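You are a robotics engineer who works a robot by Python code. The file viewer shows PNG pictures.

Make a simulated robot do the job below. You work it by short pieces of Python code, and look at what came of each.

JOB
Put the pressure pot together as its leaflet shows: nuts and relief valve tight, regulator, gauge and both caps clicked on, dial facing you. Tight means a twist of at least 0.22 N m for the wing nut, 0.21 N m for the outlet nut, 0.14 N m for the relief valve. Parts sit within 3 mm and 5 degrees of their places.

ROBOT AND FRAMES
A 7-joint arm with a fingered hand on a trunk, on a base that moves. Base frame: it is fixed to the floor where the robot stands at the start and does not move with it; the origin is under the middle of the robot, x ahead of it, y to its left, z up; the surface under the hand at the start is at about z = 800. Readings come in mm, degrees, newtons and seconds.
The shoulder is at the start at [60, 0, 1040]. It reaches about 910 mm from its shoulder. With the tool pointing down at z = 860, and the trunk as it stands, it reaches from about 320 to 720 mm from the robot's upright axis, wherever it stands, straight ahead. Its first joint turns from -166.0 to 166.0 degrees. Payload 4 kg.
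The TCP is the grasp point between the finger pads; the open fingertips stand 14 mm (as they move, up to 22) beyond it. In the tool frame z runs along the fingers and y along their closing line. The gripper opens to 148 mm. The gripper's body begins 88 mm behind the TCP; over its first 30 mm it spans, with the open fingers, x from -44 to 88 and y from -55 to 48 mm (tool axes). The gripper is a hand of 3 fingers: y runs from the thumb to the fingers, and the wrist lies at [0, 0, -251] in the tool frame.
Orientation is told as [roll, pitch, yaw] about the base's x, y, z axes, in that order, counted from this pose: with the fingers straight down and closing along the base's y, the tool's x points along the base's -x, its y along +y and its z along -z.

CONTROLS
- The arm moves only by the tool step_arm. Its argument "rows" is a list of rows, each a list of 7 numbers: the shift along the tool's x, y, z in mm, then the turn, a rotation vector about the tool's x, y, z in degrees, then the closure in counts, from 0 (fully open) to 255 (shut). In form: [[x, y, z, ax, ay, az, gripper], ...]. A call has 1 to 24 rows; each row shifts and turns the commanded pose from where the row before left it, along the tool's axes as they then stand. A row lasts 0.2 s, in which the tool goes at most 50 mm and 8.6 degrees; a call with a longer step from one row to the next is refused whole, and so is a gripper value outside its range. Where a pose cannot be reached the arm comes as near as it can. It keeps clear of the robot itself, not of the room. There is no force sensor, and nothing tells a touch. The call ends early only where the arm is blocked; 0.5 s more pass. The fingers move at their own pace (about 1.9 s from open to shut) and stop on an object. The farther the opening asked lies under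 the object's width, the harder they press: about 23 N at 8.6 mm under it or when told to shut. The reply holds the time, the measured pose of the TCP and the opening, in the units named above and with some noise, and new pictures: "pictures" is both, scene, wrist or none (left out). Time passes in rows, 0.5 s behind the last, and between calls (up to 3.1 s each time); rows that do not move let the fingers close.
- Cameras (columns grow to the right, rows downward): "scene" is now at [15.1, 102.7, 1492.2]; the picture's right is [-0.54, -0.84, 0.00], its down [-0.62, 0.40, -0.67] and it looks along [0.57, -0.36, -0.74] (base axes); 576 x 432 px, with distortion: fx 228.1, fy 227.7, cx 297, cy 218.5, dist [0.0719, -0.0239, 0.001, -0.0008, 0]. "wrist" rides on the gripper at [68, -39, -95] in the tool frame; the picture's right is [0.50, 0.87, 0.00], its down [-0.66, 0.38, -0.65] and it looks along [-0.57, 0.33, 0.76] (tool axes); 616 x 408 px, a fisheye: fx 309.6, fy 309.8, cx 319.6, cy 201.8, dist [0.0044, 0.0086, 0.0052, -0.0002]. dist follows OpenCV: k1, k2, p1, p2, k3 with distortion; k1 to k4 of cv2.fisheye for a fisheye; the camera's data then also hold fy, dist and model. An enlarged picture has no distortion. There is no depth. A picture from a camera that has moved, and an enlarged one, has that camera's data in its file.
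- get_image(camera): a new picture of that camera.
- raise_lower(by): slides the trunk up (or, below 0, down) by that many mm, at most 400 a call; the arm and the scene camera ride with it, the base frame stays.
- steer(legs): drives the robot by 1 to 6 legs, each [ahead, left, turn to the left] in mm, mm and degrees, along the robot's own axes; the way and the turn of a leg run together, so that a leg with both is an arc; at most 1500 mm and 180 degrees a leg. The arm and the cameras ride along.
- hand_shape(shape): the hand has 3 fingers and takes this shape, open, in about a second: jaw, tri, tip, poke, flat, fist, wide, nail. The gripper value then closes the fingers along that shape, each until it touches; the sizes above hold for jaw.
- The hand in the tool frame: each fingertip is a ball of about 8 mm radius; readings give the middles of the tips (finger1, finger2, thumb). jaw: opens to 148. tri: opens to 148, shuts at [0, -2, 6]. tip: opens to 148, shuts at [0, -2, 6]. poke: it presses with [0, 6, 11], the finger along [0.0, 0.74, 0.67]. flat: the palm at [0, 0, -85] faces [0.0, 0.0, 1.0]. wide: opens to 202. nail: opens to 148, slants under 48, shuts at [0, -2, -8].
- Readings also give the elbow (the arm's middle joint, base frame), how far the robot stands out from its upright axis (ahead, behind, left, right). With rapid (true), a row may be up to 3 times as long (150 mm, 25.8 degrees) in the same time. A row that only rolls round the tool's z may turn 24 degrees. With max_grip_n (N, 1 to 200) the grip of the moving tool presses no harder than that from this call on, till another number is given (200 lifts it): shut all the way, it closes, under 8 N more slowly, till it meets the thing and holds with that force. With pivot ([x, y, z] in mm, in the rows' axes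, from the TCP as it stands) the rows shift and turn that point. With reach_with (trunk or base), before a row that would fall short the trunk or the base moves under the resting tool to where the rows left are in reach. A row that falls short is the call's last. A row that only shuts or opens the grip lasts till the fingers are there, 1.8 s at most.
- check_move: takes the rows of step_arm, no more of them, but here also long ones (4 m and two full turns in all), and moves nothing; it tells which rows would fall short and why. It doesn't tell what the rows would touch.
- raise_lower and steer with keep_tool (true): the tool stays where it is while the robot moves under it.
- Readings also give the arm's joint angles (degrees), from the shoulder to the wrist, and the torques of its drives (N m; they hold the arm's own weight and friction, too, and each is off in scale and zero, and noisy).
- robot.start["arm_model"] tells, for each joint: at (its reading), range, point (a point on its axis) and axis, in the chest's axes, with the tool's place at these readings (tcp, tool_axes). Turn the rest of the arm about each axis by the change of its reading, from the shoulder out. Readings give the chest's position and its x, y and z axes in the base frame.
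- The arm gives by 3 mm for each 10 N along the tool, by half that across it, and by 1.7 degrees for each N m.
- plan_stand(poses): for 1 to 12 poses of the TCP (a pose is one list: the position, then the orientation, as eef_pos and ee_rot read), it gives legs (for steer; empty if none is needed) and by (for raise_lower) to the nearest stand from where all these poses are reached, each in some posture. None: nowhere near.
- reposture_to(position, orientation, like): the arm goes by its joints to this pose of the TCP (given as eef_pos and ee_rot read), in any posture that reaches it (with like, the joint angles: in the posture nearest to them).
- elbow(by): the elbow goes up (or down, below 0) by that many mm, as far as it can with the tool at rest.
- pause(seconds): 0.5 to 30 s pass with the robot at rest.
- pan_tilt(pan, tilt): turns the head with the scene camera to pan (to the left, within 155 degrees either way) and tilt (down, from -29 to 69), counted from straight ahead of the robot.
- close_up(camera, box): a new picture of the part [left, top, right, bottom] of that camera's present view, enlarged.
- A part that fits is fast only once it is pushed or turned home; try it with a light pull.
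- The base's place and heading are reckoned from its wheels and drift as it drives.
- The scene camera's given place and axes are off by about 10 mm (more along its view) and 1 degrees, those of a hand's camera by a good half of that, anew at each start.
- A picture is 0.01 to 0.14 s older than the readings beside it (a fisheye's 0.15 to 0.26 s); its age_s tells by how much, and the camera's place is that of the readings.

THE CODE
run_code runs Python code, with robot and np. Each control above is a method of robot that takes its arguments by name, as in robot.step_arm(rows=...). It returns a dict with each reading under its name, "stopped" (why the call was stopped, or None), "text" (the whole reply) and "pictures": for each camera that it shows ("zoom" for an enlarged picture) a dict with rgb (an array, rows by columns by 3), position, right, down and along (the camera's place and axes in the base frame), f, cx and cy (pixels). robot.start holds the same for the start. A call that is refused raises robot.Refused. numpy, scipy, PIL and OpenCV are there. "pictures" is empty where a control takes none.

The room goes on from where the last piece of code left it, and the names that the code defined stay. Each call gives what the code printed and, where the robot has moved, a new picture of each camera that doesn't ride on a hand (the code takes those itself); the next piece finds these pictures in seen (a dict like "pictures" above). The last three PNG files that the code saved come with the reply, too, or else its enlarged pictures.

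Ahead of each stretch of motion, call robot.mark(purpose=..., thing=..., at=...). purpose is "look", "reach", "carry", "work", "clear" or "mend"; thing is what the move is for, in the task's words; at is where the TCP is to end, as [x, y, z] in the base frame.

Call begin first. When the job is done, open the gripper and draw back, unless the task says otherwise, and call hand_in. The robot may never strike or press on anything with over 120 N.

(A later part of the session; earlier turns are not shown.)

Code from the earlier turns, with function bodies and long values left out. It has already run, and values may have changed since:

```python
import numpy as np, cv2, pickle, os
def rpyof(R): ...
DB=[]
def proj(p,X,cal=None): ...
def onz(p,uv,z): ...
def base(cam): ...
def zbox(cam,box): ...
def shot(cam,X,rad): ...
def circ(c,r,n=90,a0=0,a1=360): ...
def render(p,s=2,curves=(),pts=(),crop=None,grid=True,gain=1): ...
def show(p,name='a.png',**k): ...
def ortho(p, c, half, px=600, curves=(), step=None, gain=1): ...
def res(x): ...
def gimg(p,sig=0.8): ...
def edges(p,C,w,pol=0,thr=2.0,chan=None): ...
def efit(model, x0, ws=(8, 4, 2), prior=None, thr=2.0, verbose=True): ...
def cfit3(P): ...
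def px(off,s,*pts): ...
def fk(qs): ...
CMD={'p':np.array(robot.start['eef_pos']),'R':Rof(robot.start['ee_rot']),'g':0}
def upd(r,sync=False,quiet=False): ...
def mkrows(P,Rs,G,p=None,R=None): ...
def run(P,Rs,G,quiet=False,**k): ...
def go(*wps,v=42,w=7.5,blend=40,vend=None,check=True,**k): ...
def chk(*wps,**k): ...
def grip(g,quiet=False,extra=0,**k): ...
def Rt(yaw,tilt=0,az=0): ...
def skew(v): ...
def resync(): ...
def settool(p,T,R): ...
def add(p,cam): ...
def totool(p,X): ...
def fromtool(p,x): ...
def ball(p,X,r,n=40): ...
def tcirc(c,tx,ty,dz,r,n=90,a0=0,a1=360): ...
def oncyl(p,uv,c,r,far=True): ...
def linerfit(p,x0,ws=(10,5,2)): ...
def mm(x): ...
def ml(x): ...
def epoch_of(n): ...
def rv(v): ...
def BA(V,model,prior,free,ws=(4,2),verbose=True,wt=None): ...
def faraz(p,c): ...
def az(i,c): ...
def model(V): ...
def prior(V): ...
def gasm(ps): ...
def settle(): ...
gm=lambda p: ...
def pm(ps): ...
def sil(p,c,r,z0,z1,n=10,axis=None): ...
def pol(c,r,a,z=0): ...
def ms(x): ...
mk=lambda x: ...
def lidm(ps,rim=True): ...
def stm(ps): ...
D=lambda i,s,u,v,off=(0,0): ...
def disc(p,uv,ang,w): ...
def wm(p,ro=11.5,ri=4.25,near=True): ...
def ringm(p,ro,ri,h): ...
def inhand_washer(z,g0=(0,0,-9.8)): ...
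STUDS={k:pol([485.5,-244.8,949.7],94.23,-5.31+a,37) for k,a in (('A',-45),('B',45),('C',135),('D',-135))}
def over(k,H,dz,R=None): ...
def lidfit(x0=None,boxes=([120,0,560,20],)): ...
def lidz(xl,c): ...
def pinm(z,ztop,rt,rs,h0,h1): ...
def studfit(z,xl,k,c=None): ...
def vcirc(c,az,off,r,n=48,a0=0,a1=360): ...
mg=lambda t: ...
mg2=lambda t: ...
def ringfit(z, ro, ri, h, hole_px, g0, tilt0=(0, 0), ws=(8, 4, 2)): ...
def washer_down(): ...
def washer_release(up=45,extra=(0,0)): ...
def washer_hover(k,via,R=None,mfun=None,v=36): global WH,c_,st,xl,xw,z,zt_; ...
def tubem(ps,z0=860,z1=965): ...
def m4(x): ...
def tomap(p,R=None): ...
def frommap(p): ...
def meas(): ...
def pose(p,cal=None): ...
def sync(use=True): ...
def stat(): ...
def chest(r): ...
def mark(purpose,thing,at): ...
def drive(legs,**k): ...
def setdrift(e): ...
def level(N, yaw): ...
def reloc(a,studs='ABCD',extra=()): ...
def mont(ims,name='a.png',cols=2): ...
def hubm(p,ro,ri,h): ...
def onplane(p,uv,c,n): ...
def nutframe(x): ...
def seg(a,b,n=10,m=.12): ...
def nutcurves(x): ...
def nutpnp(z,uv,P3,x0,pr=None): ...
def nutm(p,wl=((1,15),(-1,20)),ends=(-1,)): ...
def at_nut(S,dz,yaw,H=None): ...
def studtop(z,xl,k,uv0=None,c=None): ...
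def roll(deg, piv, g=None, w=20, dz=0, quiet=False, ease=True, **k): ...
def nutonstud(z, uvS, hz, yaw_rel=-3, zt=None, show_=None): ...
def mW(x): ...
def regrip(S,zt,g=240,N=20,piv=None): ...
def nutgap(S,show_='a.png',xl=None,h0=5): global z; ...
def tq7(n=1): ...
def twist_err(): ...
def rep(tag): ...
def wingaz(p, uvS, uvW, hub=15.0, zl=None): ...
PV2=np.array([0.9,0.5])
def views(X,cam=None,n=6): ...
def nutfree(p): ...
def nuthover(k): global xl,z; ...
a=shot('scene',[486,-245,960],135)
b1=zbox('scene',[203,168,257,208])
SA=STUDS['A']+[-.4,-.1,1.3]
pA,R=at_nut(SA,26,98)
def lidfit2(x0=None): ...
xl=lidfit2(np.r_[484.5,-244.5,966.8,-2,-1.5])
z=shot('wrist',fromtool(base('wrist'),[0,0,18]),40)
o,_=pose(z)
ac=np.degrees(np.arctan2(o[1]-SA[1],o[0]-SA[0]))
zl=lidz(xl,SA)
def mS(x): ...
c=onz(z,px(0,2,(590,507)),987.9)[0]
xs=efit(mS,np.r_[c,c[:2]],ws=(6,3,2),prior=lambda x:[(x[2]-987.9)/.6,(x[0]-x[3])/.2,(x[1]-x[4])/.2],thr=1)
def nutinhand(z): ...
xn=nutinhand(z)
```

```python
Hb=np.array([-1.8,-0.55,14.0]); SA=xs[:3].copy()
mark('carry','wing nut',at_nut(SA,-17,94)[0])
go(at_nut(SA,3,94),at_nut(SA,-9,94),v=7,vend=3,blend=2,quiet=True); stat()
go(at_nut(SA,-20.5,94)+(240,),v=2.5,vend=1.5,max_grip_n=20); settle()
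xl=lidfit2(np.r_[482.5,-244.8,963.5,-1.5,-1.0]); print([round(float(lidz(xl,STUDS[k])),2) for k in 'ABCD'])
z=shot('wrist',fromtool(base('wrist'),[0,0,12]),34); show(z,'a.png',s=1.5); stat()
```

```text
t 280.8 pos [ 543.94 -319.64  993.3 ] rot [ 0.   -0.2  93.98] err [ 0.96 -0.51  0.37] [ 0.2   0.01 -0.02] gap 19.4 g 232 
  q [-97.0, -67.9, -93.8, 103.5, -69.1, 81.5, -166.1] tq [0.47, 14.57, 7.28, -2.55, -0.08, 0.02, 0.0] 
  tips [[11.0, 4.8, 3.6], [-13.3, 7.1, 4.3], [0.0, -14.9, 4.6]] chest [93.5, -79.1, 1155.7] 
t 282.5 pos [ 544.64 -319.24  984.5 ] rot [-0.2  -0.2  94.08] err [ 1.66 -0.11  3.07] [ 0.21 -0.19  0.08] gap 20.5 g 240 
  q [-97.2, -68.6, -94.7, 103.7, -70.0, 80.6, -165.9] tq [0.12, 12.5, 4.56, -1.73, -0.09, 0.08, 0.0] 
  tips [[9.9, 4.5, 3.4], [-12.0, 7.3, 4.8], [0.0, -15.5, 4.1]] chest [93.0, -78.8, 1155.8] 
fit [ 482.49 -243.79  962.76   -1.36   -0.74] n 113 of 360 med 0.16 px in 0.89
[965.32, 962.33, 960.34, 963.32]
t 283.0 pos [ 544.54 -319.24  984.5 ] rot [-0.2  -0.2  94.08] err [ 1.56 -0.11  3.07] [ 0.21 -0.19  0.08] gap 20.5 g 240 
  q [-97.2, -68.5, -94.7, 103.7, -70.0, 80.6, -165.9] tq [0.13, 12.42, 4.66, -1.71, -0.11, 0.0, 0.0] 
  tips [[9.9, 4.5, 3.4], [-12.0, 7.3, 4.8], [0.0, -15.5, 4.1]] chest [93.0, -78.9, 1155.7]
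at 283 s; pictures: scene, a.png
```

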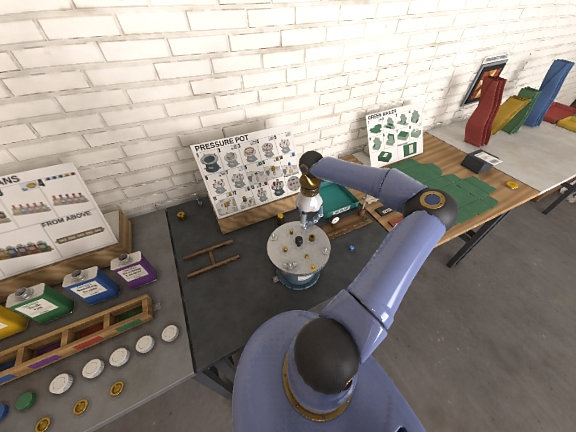

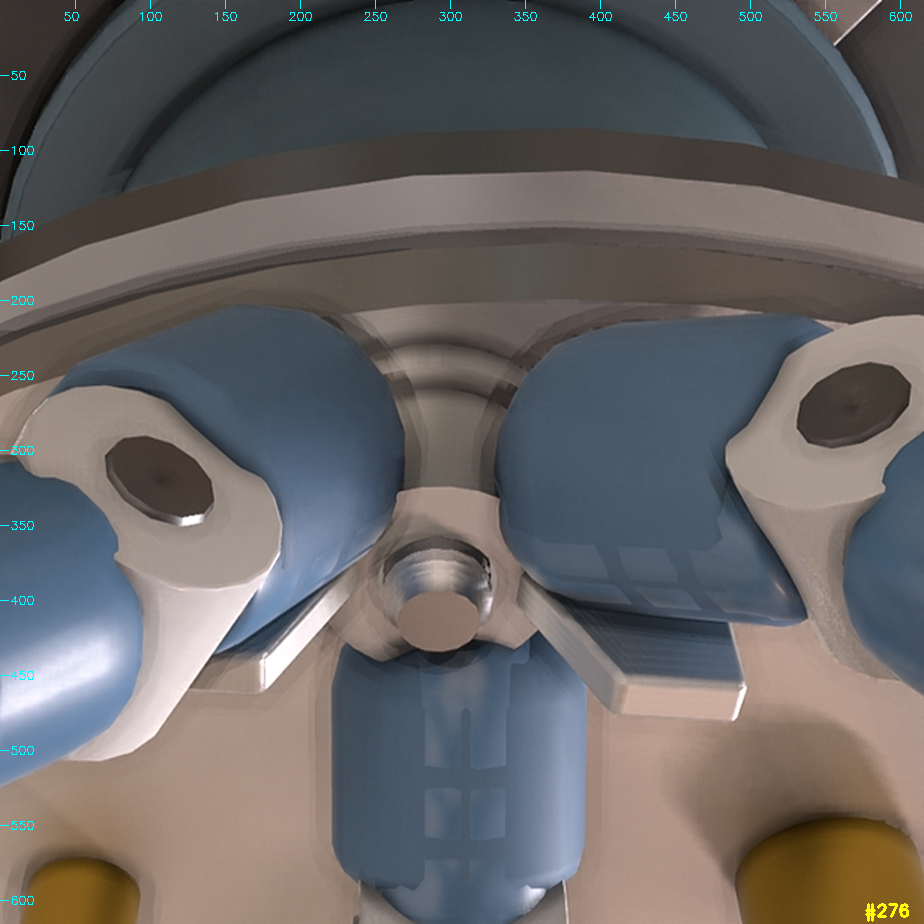

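```python
mark('work','wing nut',CMD['p']+[0,0,-2])
PV=np.array([-1.5,-0.8])
roll(360,PV,w=22,dz=0); TURN=360; settle()
z=shot('wrist',fromtool(base('wrist'),[0,0,12]),34); show(z,'a.png',s=1.5); stat()
xl=lidfit2(np.r_[482.5,-244.3,963.5,-1.1,-.6]); print([round(float(lidz(xl,STUDS[k])),2) for k in 'ABCD'])
```

```text
t 287.1 pos [ 544.74 -317.84  981.5 ] rot [-0.1  -0.3  93.78] err [1.76 1.29 0.07] [ 0.31 -0.08 -0.22] gap 17.6 g 240 
  q [-115.5, -37.2, -135.9, 104.0, -31.8, 52.1, 170.0] tq [1.15, 13.81, 2.05, -6.19, -0.64, -0.29, 0.07] 
  tips [[8.1, 3.2, 3.0], [-8.7, 5.8, 3.3], [0.5, -12.2, 3.4]] chest [93.9, -79.5, 1155.6] 
t 287.7 pos [ 542.44 -318.64  981.8 ] rot [-0.1  -0.3  93.78] err [-0.54  0.49  0.37] [ 0.31 -0.08 -0.22] gap 17.5 g 240 
  q [-115.4, -37.3, -135.9, 103.9, -31.8, 52.0, 169.9] tq [1.24, 13.51, 2.0, -4.62, -0.42, 0.07, 0.02] 
  tips [[6.2, 4.2, 2.9], [-10.1, 5.3, 3.9], [0.5, -12.2, 3.4]] chest [93.9, -79.7, 1155.6] 
fit [ 483.35 -244.34  964.31   -1.48   -0.69] n 132 of 360 med 0.17 px in 0.86
[966.95, 963.67, 961.75, 965.03]
at 289 s; pictures: scene, a.png
```

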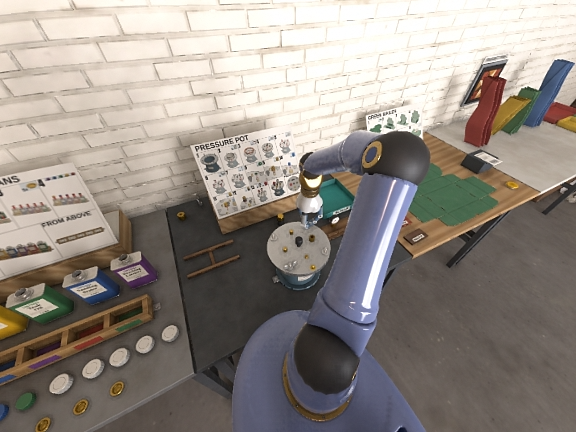

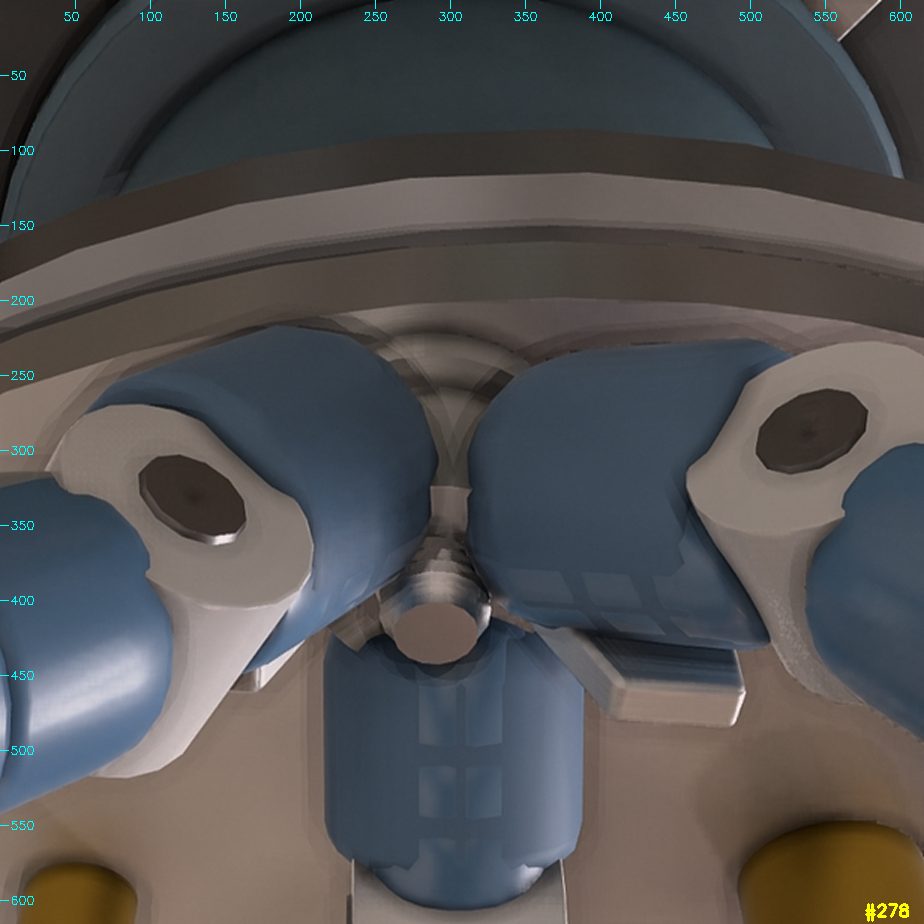

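```python
LZ=963.8
def nutbot(T): return LZ+7.9-1.25*T/360
go((CMD['p']+[0,0,1.5],None,200),v=3,quiet=True); go((CMD['p']+[0,0,3.0],None,160),v=3,quiet=True)
print(robot.check_move(rows=[[0,0,0,0,0,-30,160]]*12)['text'])
z=shot('wrist',fromtool(base('wrist'),[0,0,8]),28); show(z,'b.png',s=1.5)
roll(-360,PV,w=23.5,quiet=True); stat()
settle(); z=shot('wrist',fromtool(base('wrist'),[0,0,8]),28)
xl=lidfit2(np.r_[483,-244.5,966,-1.1,-.6]); print([round(float(lidz(xl,STUDS[k])),2) for k in 'ABCD'])
St=studtop(z,np.r_[0,0,LZ],'A',c=SA); print(St,totool(z,St))
show(z,'a.png',s=1.5,curves=[circ(St,3),circ([*St[:2],nutbot(360)],9),circ([*St[:2],nutbot(360)+12.1],9)])
```

```text
every row is in reach
fingertips at the last pose, as now bent (base frame): [[528.0, -353.0, 980.0], [524.0, -291.0, 980.0], [578.0, -318.0, 980.0]]
t 299.0 pos [ 543.34 -320.64  985.5 ] rot [-0.2  -0.1  93.98] err [ 0.36 -1.51 -0.43] [ 0.11 -0.19 -0.02] gap 54.5 g 160 
  q [-96.9, -70.0, -93.3, 103.9, -71.3, 82.1, -165.4] tq [-0.36, 14.34, 7.34, -2.78, -0.13, -0.07, -0.01] 
  tips [[31.2, 18.3, 5.8], [-31.8, 17.5, 6.0], [-0.1, -35.1, 6.1]] chest [93.7, -79.9, 1155.5] 
fit [ 482.58 -243.07  966.01   -0.92   -0.63] n 163 of 360 med 0.15 px in 0.91
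[967.9, 965.9, 964.25, 966.25]
[ 543.82 -317.04  987.9 ] [-2.03 -0.99 -1.97]
at 299 s; pictures: scene, b.png, a.png
```

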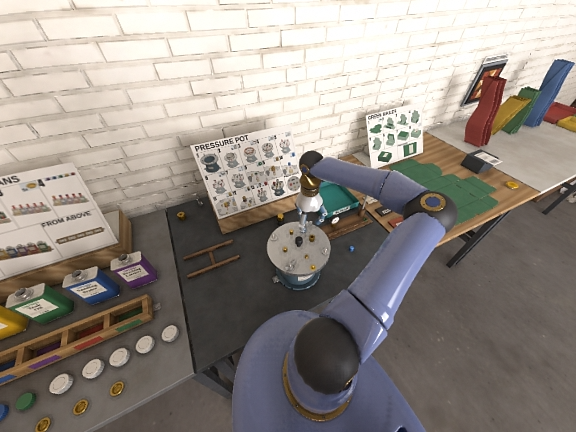

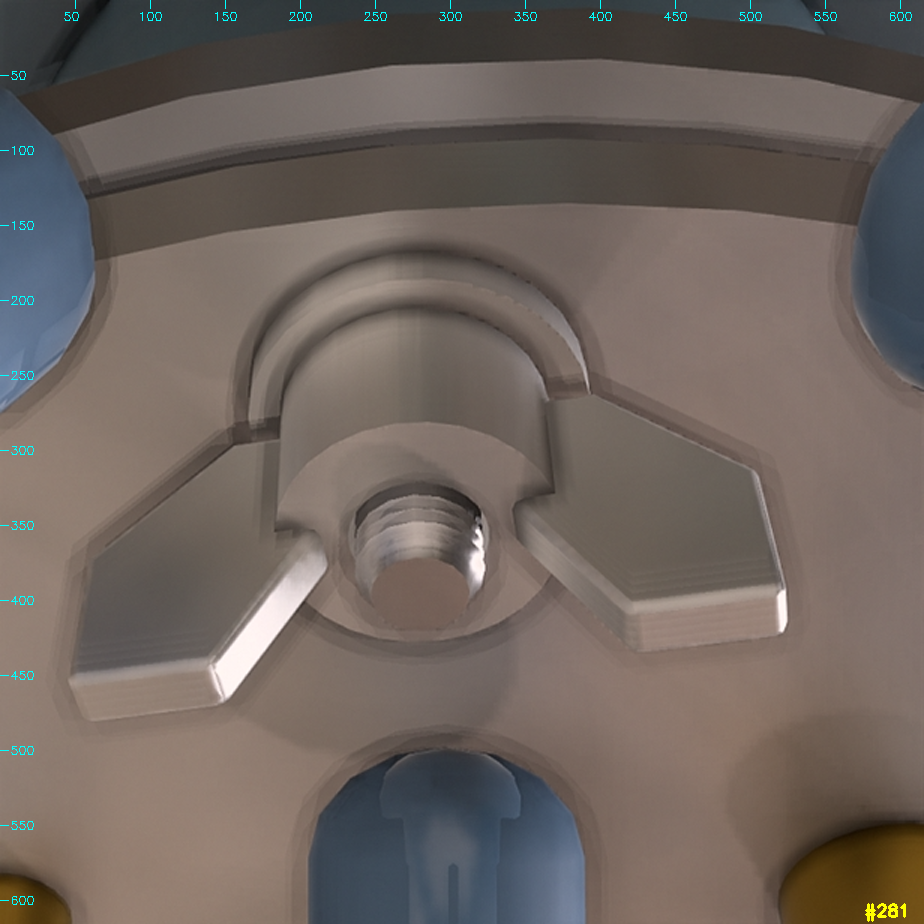

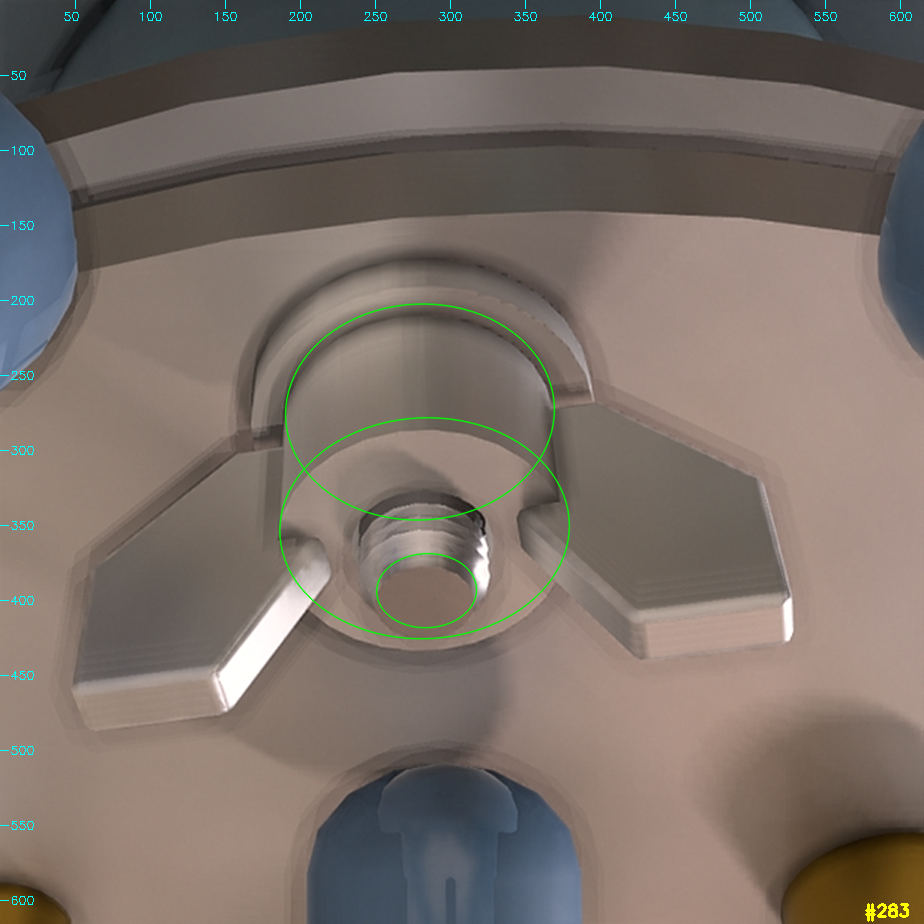

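```python
SA=np.array([543.5,-317.0,988.2]); LZ=964.1; PV=np.array([-1.5,-0.6])
regrip(SA,nutbot(TURN)+15.2,g=232,N=12)
roll(360,PV,w=23.5,dz=1.25,quiet=True); TURN+=360; rep(TURN)
assert abs(tq7())<.16
grip(160,quiet=True)
roll(-360,PV,w=23.5,quiet=True)
regrip(SA,nutbot(TURN)+15.2,g=232,N=12)
roll(360,PV,w=23.5,dz=1.25,quiet=True); TURN+=360; rep(TURN)
grip(160,quiet=True); settle()
z=shot('wrist',fromtool(base('wrist'),[0,0,8]),28)
xl=lidfit2(np.r_[483,-244.5,964.5,-.4,-.2]); print([round(float(lidz(xl,STUDS[k])),2) for k in 'ABCD'])
show(z,'a.png',s=1.5); stat()
```

```text
720 tq7 0.07 q7 169.5 lag 0.62 gap 13.9 [[10.9, 0.7, 3.0], [-10.5, 4.7, 4.5], [-0.3, -7.6, 3.3]]
1080 tq7 0.02 q7 170.3 lag 0.32 gap 24.4 [[15.7, 7.0, 5.1], [-9.8, 8.3, 1.7], [0.4, -13.4, 1.3]]
fit [ 482.4  -243.75  964.85   -0.34   -0.55] n 176 of 360 med 0.16 px in 0.83
[965.91, 965.23, 963.87, 964.55]
t 319.8 pos [ 542.64 -319.94  982.6 ] rot [ 0.1   0.   93.88] err [-0.36 -1.4  -0.85] [-0.01  0.1  -0.12] gap 55.4 g 160 
  q [-115.8, -37.2, -136.1, 103.8, -32.2, 52.3, 170.4] tq [0.12, 14.16, 3.28, -5.2, -0.05, 0.0, -0.01] 
  tips [[31.0, 17.1, 6.5], [-30.9, 16.7, 6.5], [0.1, -34.4, 6.9]] chest [94.7, -79.6, 1155.5]
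at 320 s; pictures: scene, a.png
```

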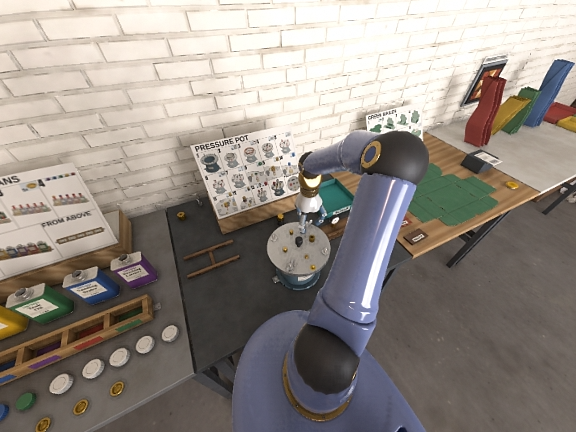

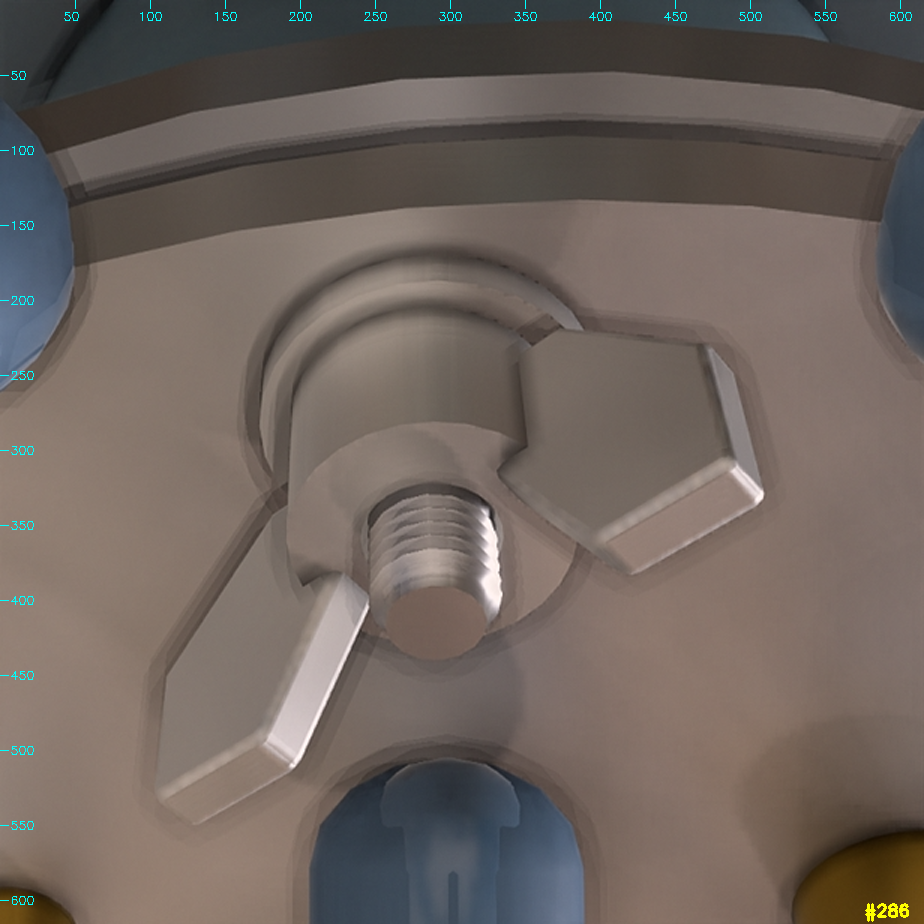

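```python
def wings(z,uvl,uvr,zw):
    Wl,Wr=onz(z,np.array([uvl,uvr]),zw); wa=np.degrees(np.arctan2(*(Wl-Wr)[[1,0]])); rel=(wa-rpyof(z['TR'])[2]+60+90)%180-90
    print('wing az %.1f rel %.1f span %.1f'%(wa,rel,np.linalg.norm(Wl-Wr)),(Wl+Wr)/2); return wa,rel
wa,rel=wings(z,*px(0,1.5,(178,808),(746,476)),nutbot(1040)+22.5)
def autowing(z,S,zb,show_=None):
    # search the wing azimuth by edge score; nut bottom at height zb; refine x,y,z,az
    def m(x):
        f=nutframe([x[0],x[1],x[2]+12.1,0,0,x[3]]); o,_=pose(z); ac=np.degrees(np.arctan2(o[1]-x[1],o[0]-x[0])); a=(ac-x[3]+180)%360-180; sg=1 if a>0 else -1
        M=[(z,circ([x[0],x[1],x[4]],3.0,30),0),(z,circ([x[0],x[1],x[2]+12.1],9,24,ac-40,ac+40),0),(z,circ([x[0],x[1],x[2]],9,24,ac-40,ac+40),0)]
        for s in (1,-1): M+=[(z,f(seg([s*12.5,-sg*1.8,10.4],[s*20.8,-sg*1.8,10.4],12)),0),(z,f(seg([s*12,sg*1.8,-10],[s*20.8,sg*1.8,.1],12)),0),(z,f(seg([s*12.5,-sg*1.8,10.4],[s*8.5,-sg*1.8,3],10)),0)]
        return M
    def score(x,w):
        return sum(np.sum(np.exp(-.5*(np.sum((proj(z,c)-e[0])*e[1],1)/(w/2.5))**2)[e[2]]) for c in [k[1] for k in m(x)[3:]] for e in [edges(z,c,w,0,4.0)])
    y0=rpyof(z['TR'])[2]-60
    xb=efit(lambda y:m(np.r_[y[0],y[1],y[2],y0,y[3]])[:3],np.r_[S[:2],zb,S[2]],ws=(10,5,3),thr=1,prior=lambda y:[(y[3]-S[2])/.3,(y[2]-zb)/2],verbose=False)
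    sc=[(score(np.r_[xb[:3],y0+d,xb[3]],6),d) for d in np.arange(-88,90,3.)]; d=max(sc)[1]
    x=efit(m,np.r_[xb[:3],y0+d,xb[3]],ws=(6,3,2),thr=1.5,prior=lambda y:[(y[4]-S[2])/.3],verbose=False)
    rel=(x[3]-y0+90)%180-90
    print('wing rel %.1f'%rel,'axis',x[:2],'protrusion %.2f'%(x[4]-x[2]-12.1),'score %.0f'%score(x,2),'tool',totool(z,[x[0],x[1],x[4]]))
    if show_: show(z,show_,s=1.5,curves=[k[1] for k in m(x)])
    return x,rel
x,rel=autowing(z,SA,nutbot(1040),'a.png')
```

```text
wing az 73.9 rel 39.9 span 41.6 [ 543.27 -316.71  990.89]
wing rel 39.7 axis [ 544.13 -317.74] protrusion 7.40 score 44 tool [-0.72 -1.18 -6.07]
at 320 s; pictures: a.png
```

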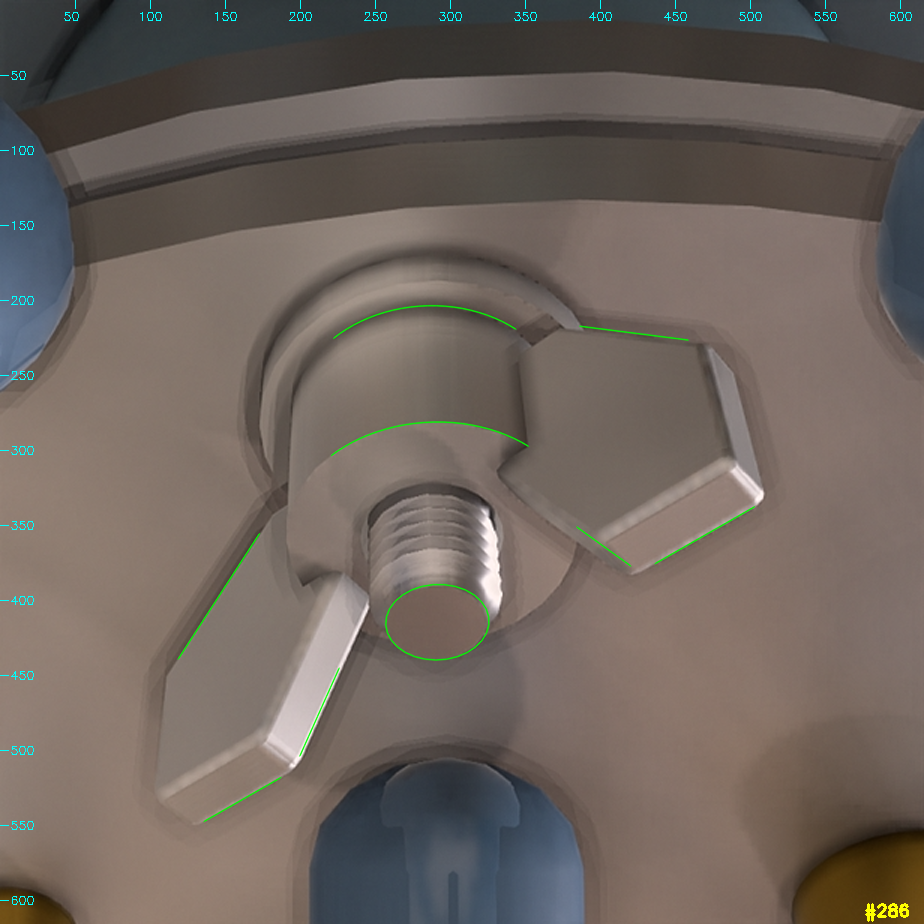

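```python
TURN=1035; SA[:2]=[543.6,-317.2]
roll(-(rel+240),(PV+PV2)/2,w=23.5,quiet=True)
regrip(SA,nutbot(TURN)+14.4,g=226,N=12,piv=PV2); rep(TURN)
roll(278,PV2,w=23.5,dz=1.0,quiet=True); TURN+=278; rep(TURN); stat()
z=shot('wrist',fromtool(base('wrist'),[0,0,8]),34); show(z,'b.png',s=1.5)
grip(160,quiet=True); settle()
z=shot('wrist',fromtool(base('wrist'),[0,0,8]),28)
xl=lidfit2(np.r_[483,-244.5,964.2,-.1,-.1]); print([round(float(lidz(xl,STUDS[k])),2) for k in 'ABCD'])
x,rel=autowing(z,SA,nutbot(TURN),'a.png')
```

```text
1035 tq7 0.01 q7 -85.5 lag 0.19 gap 19.9 [[14.3, 7.9, 3.9], [-13.0, 7.4, 5.7], [0.4, -14.8, 5.4]]
1313 tq7 0.05 q7 169.7 lag 0.09 gap 19.4 [[12.3, 9.0, 3.6], [-11.0, 7.4, 3.8], [0.4, -14.8, 5.4]]
t 328.0 pos [ 545.54 -316.04  981.  ] rot [ 0.1  -0.4  95.58] err [ 1.53  0.22 -0.81] [ 0.39  0.14 -0.09] gap 19.4 g 226 
  q [-114.7, -38.2, -134.3, 104.0, -33.3, 52.5, 169.7] tq [1.74, 16.07, 2.19, -6.86, -0.97, -0.2, 0.05] 
  tips [[12.3, 9.0, 3.6], [-11.0, 7.4, 3.8], [0.4, -14.8, 5.4]] chest [93.4, -80.5, 1155.0] 
fit [ 483.21 -243.02  963.52   -0.54   -0.25] n 166 of 360 med 0.14 px in 0.85
[964.5, 963.3, 962.6, 963.8]
wing rel -50.8 axis [ 543.73 -316.33] protrusion 8.68 score 33 tool [ 0.04  0.28 -5.97]
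at 331 s; pictures: scene, b.png, a.png
```

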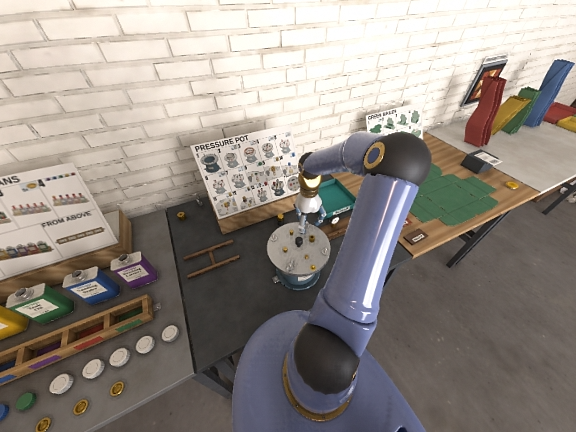

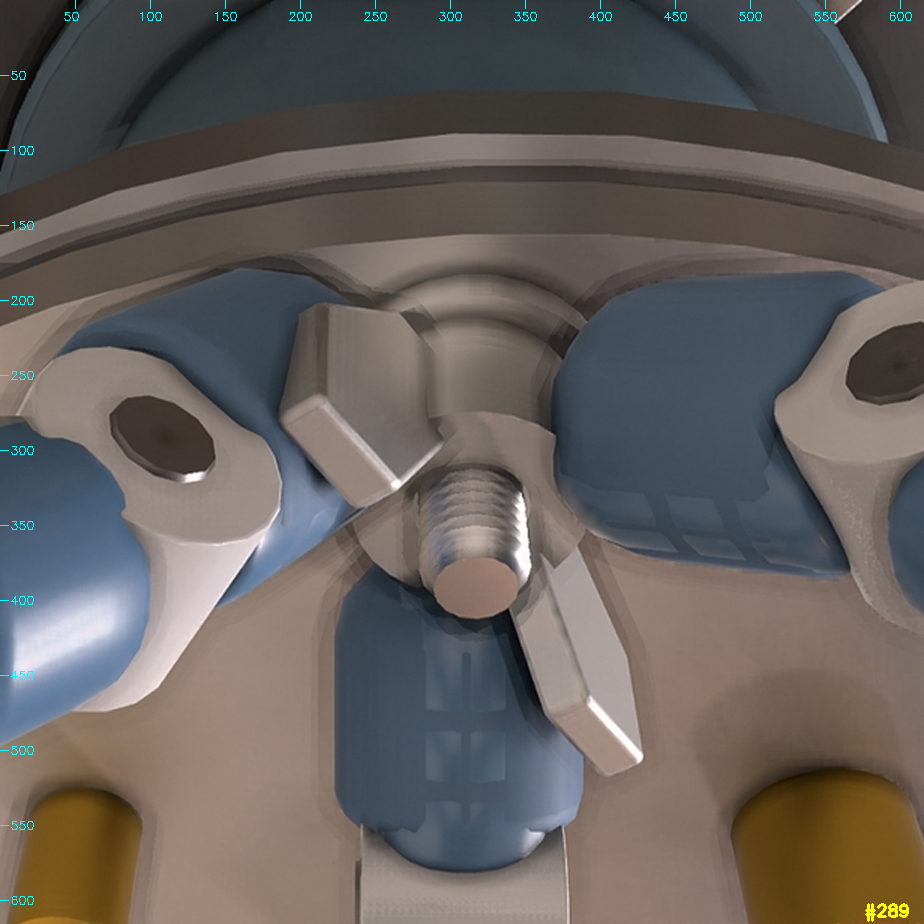

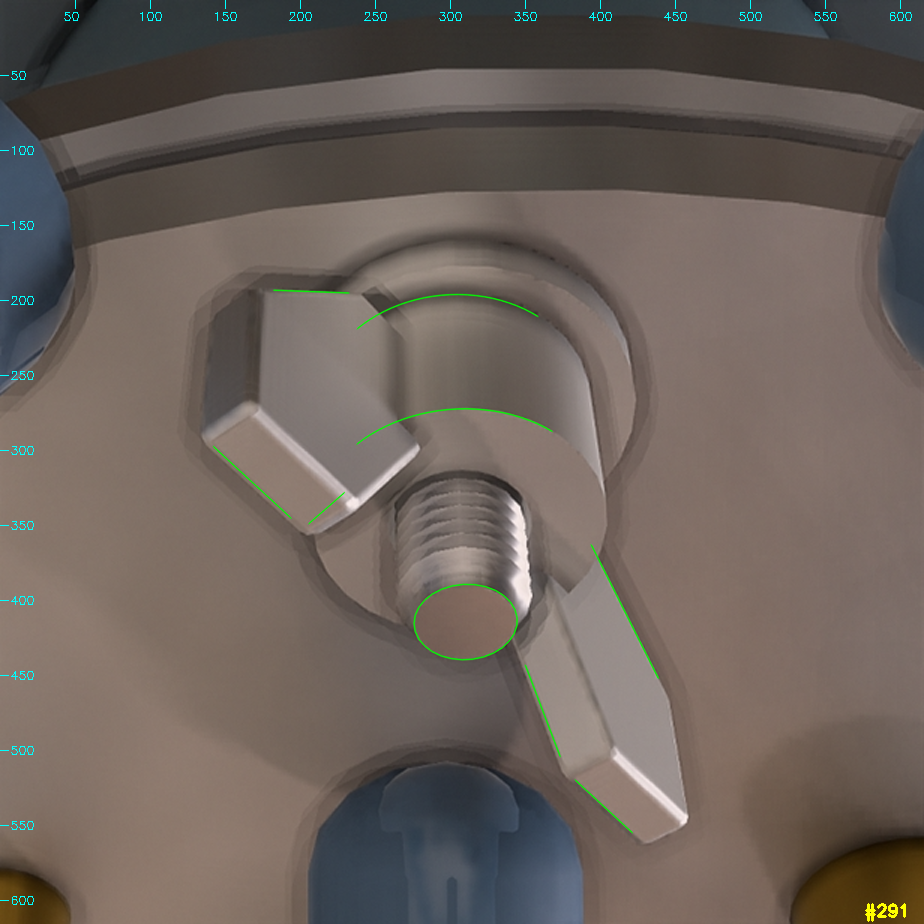

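```python
TURN=1304; SA[:2]=[543.7,-316.7]
roll(-360,PV2,w=23.5,quiet=True)
regrip(SA,nutbot(TURN)+14.4,g=232,N=16,piv=PV2); rep(TURN)
roll(190,PV2,w=23.5,dz=.6,quiet=True); TURN+=190; rep(TURN)
def wing_in_grip(z,S,zb):
    # thumb-drive grip: the far wing is visible
    def m(x):
        f=nutframe([x[0],x[1],zb+12.1,0,0,x[2]])
        return [(z,circ([x[0],x[1],S[2]],3.0,30),0)]+[(z,f(seg([-12.5,t,10.4],[-20.8,t,10.4],12)),0) for t in (1.8,-1.8)]+[(z,f(seg([-20.8,-1.8,10.4],[-20.8,1.8,10.4],6,.15)),0)]
    return m
ims=[]; TL=[]
for i in range(7):
    if tq7()>.34: break
    st=25 if tq7()<.2 else 16
    roll(st,PV2,w=24 if st<25 else 13,quiet=True); TURN+=st; rep(TURN)
    z=shot('wrist',fromtool(base('wrist'),[0,0,8]),34); ims.append(render(z,s=.75)); TL.append((z['id'],TURN,tq7()))
mont(ims,'a.png',4); stat(); print(TL)
```

```text
1304 tq7 0.06 q7 -166.2 lag -0.11 gap 25.2 [[12.3, 7.8, 3.6], [-10.8, 4.7, 2.5], [0.2, -15.3, 2.9]]
1494 tq7 0.87 q7 8.2 lag -1.01 gap 22.5 [[27.0, 1.7, 5.4], [-2.0, 2.3, -2.7], [0.0, -8.8, 1.1]]
Traceback (most recent call last):
  File "code148", line 17, in <module>
    mont(ims,'a.png',4); stat(); print(TL)
    ~~~~^^^^^^^^^^^^^^^
  File "code93", line 3, in mont
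    h=max(i.shape[0] for i in ims); w=max(i.shape[1] for i in ims); rows=-(-len(ims)//cols)
ValueError: max() iterable argument is empty
at 342 s; pictures: scene
```

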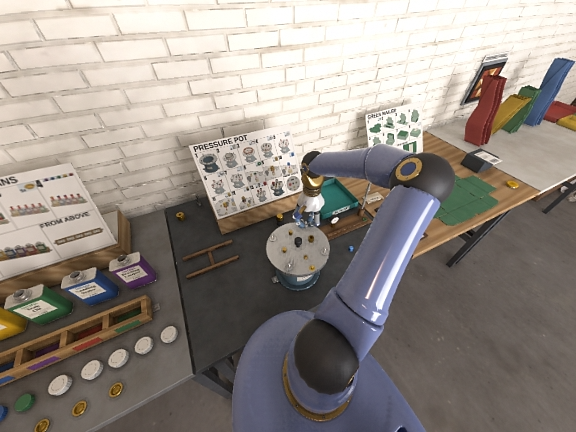

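```python
z=shot('wrist',fromtool(base('wrist'),[0,0,8]),34); a=shot('scene',SA+[0,0,-10],45)
mont([render(z,s=1.4),render(a,s=1.6)],'a.png',2); stat()
```

```text
t 341.8 pos [ 544.86 -331.24  979.5 ] rot [ -0.1    0.7  -93.32] err [  1.72 -13.68  -1.77] [0.71 0.05 1.01] gap 22.5 g 232 
  q [-103.7, -48.7, -116.9, 102.6, -49.0, 61.6, 8.2] tq [-9.23, 10.31, 12.49, 4.83, 6.57, 0.63, 0.87] 
  tips [[27.0, 1.7, 5.4], [-2.0, 2.3, -2.7], [0.0, -8.8, 1.1]] chest [95.0, -85.0, 1153.8]
at 342 s; pictures: a.png
```

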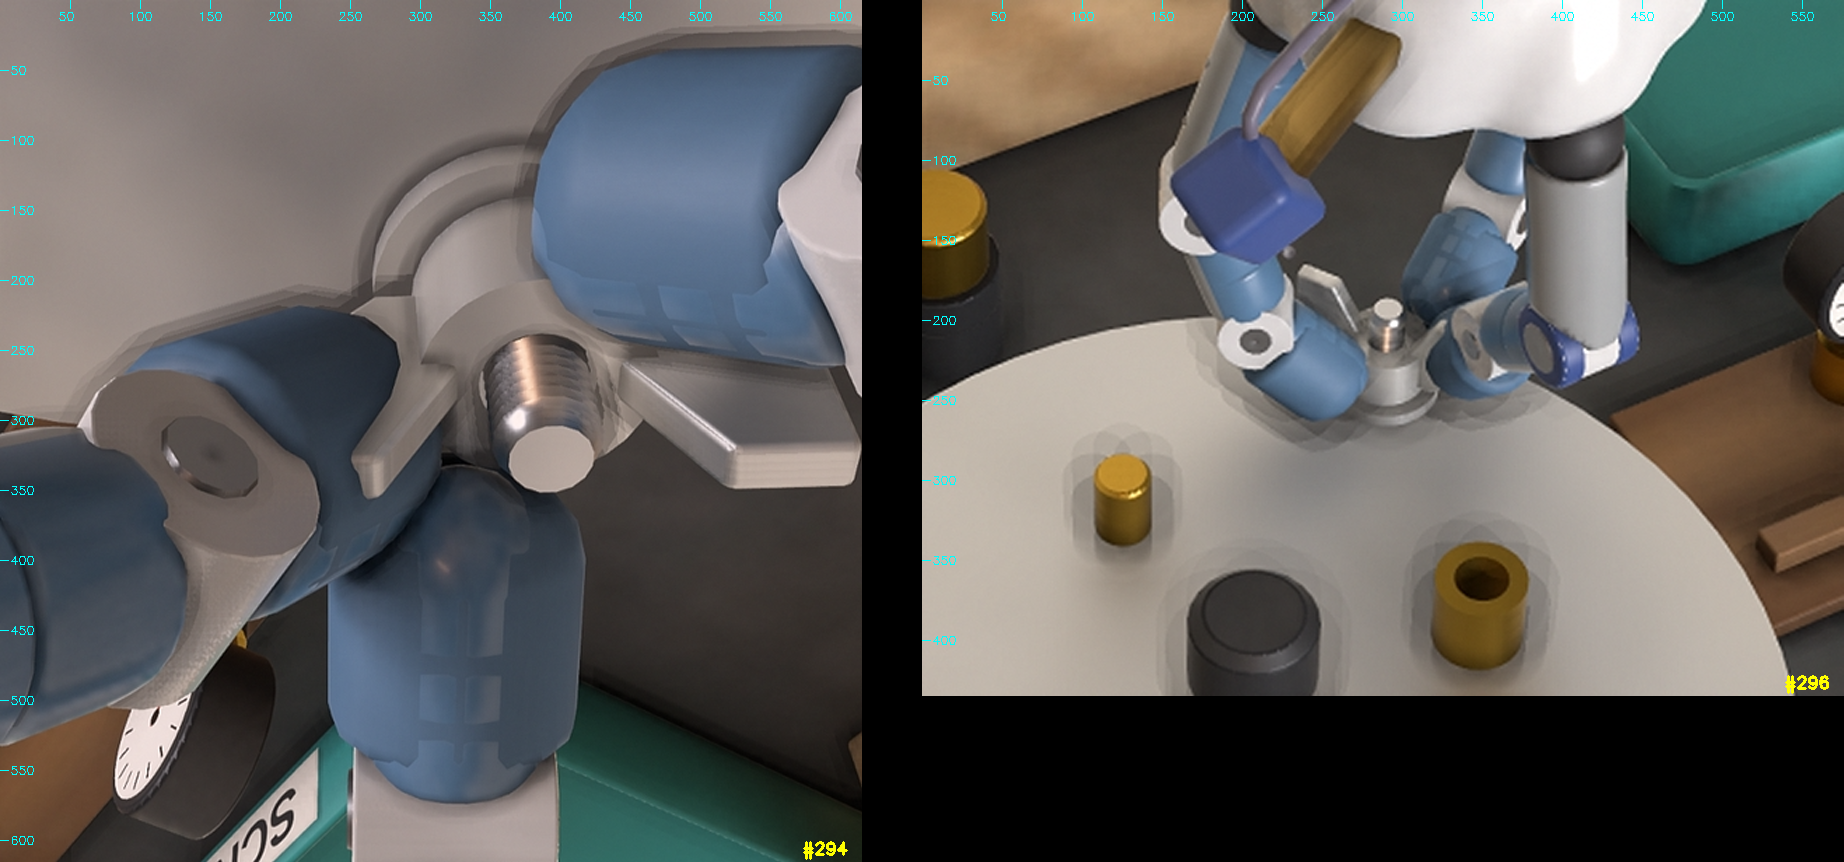

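```python
mark('clear','wing nut',CMD['p']+[0,0,50])
roll(-58,PV2,w=16,g=[232,226,215,190,165],quiet=True); settle(); stat()
z=shot('wrist',fromtool(base('wrist'),[0,0,8]),28)
xl=lidfit2(np.r_[484,-244.5,963.6,0,0]); print([round(float(lidz(xl,STUDS[k])),2) for k in 'ABCD'])
x,rel=autowing(z,SA,nutbot(1446),'a.png'); print('az',x[3]%180)
a=shot('scene',[486,-245,960],135); show(a,'b.png',s=2.5)
```

```text
t 343.8 pos [ 543.04 -318.74  980.5 ] rot [ -0.1   -0.2  -36.32] err [-1.09 -1.1  -0.77] [-0.2  -0.1   0.01] gap 53.1 g 165 
  q [-100.4, -55.7, -107.3, 104.1, -58.6, 67.9, -41.0] tq [0.07, 13.91, 6.17, -3.81, -0.05, 0.1, -0.01] 
  tips [[31.0, 16.5, 6.7], [-30.3, 16.6, 6.7], [-0.3, -33.6, 5.4]] chest [93.8, -80.7, 1154.6] 
fit [ 483.7  -242.42  964.23    0.26    0.01] n 113 of 360 med 0.14 px in 0.88
[963.89, 964.48, 964.56, 963.96]
wing rel -54.0 axis [ 544.69 -315.79] protrusion 8.89 score 41 tool [ 0.65  1.82 -7.33]
az 29.67901443998207
at 344 s; pictures: scene, a.png, b.png
```

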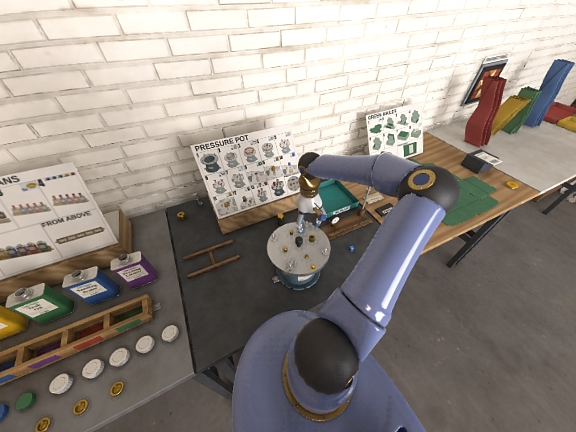

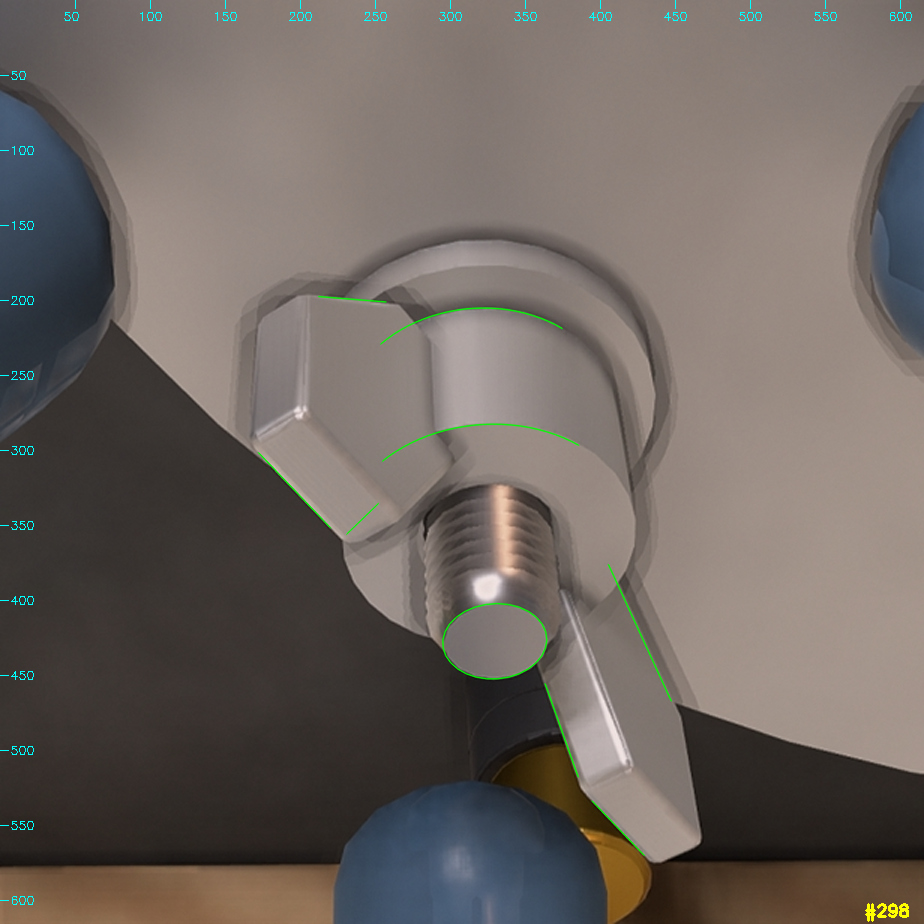

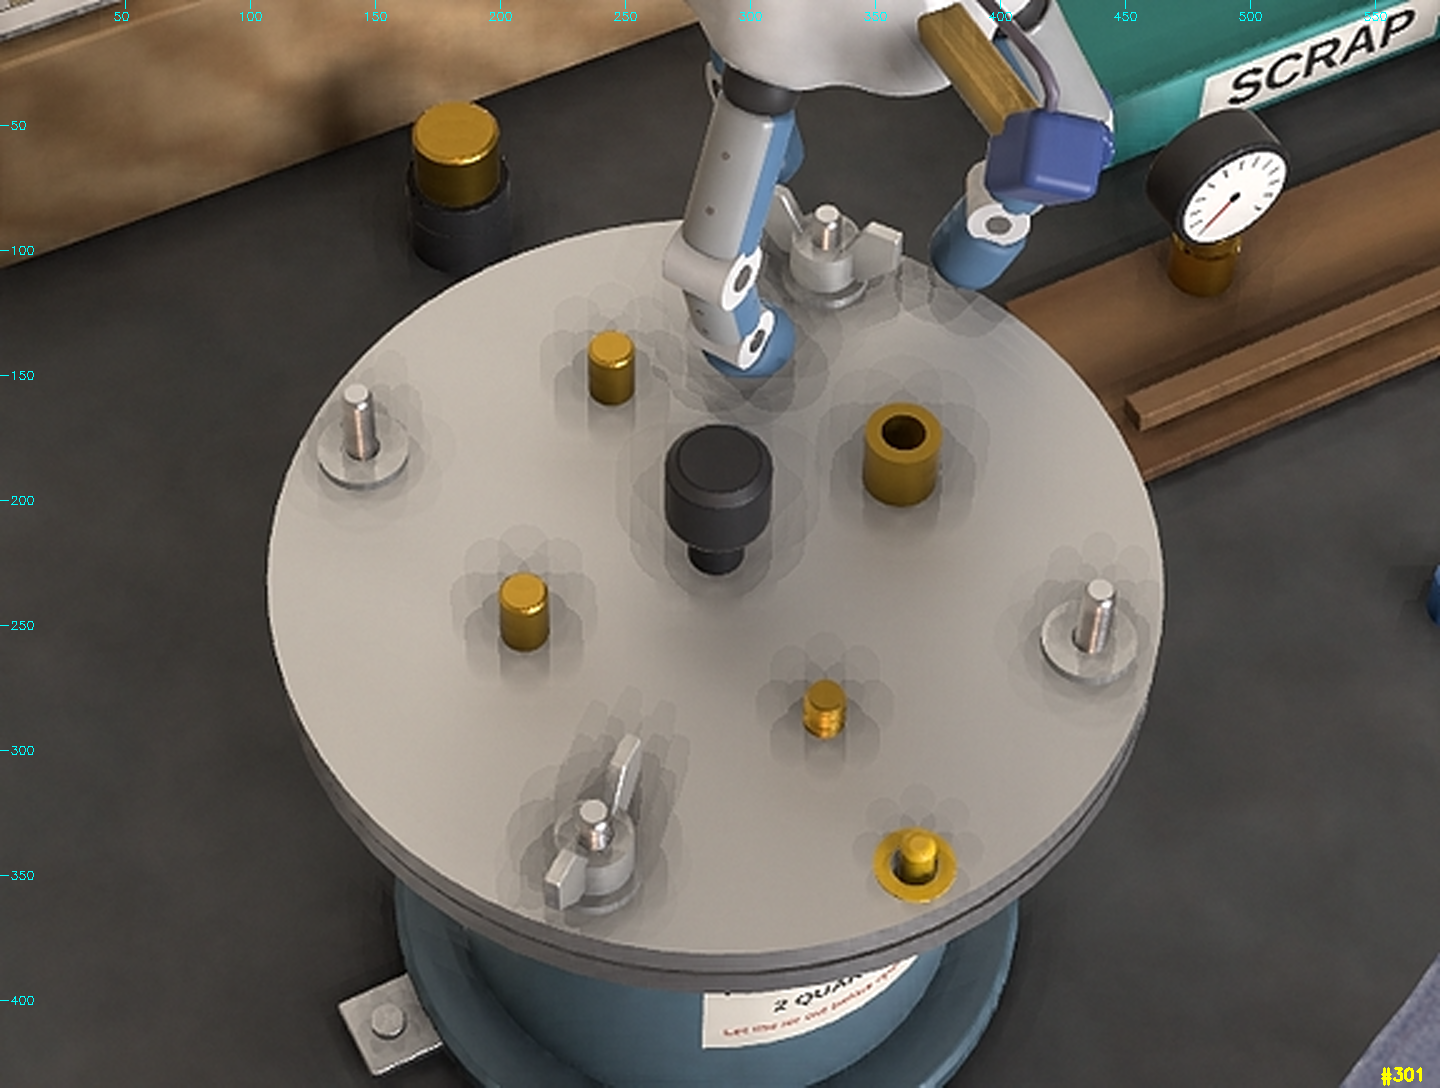

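```python
a=shot('scene',STUDS['C']+[0,0,-8],30)
ims=[]
for p in DB[265:]:
    if p['cam']=='wrist' and p.get('model')=='fisheye':
        uv=proj(p,STUDS['C']+[-2,1,-5])[0]
        if 20<uv[0]<596 and 20<uv[1]<388: ims.append(render(p,s=4,crop=(uv[0]-45,uv[1]-30,uv[0]+45,uv[1]+30),grid=False,gain=1.4))
mont(ims,'b.png',4)
mont([render(a,s=1.8),ortho(a,STUDS['C']+[0,0,1.2],35,760)],'a.png',2)
```

```text
montage scaled 0.8919961427193829
at 344 s; pictures: b.png, a.png
```

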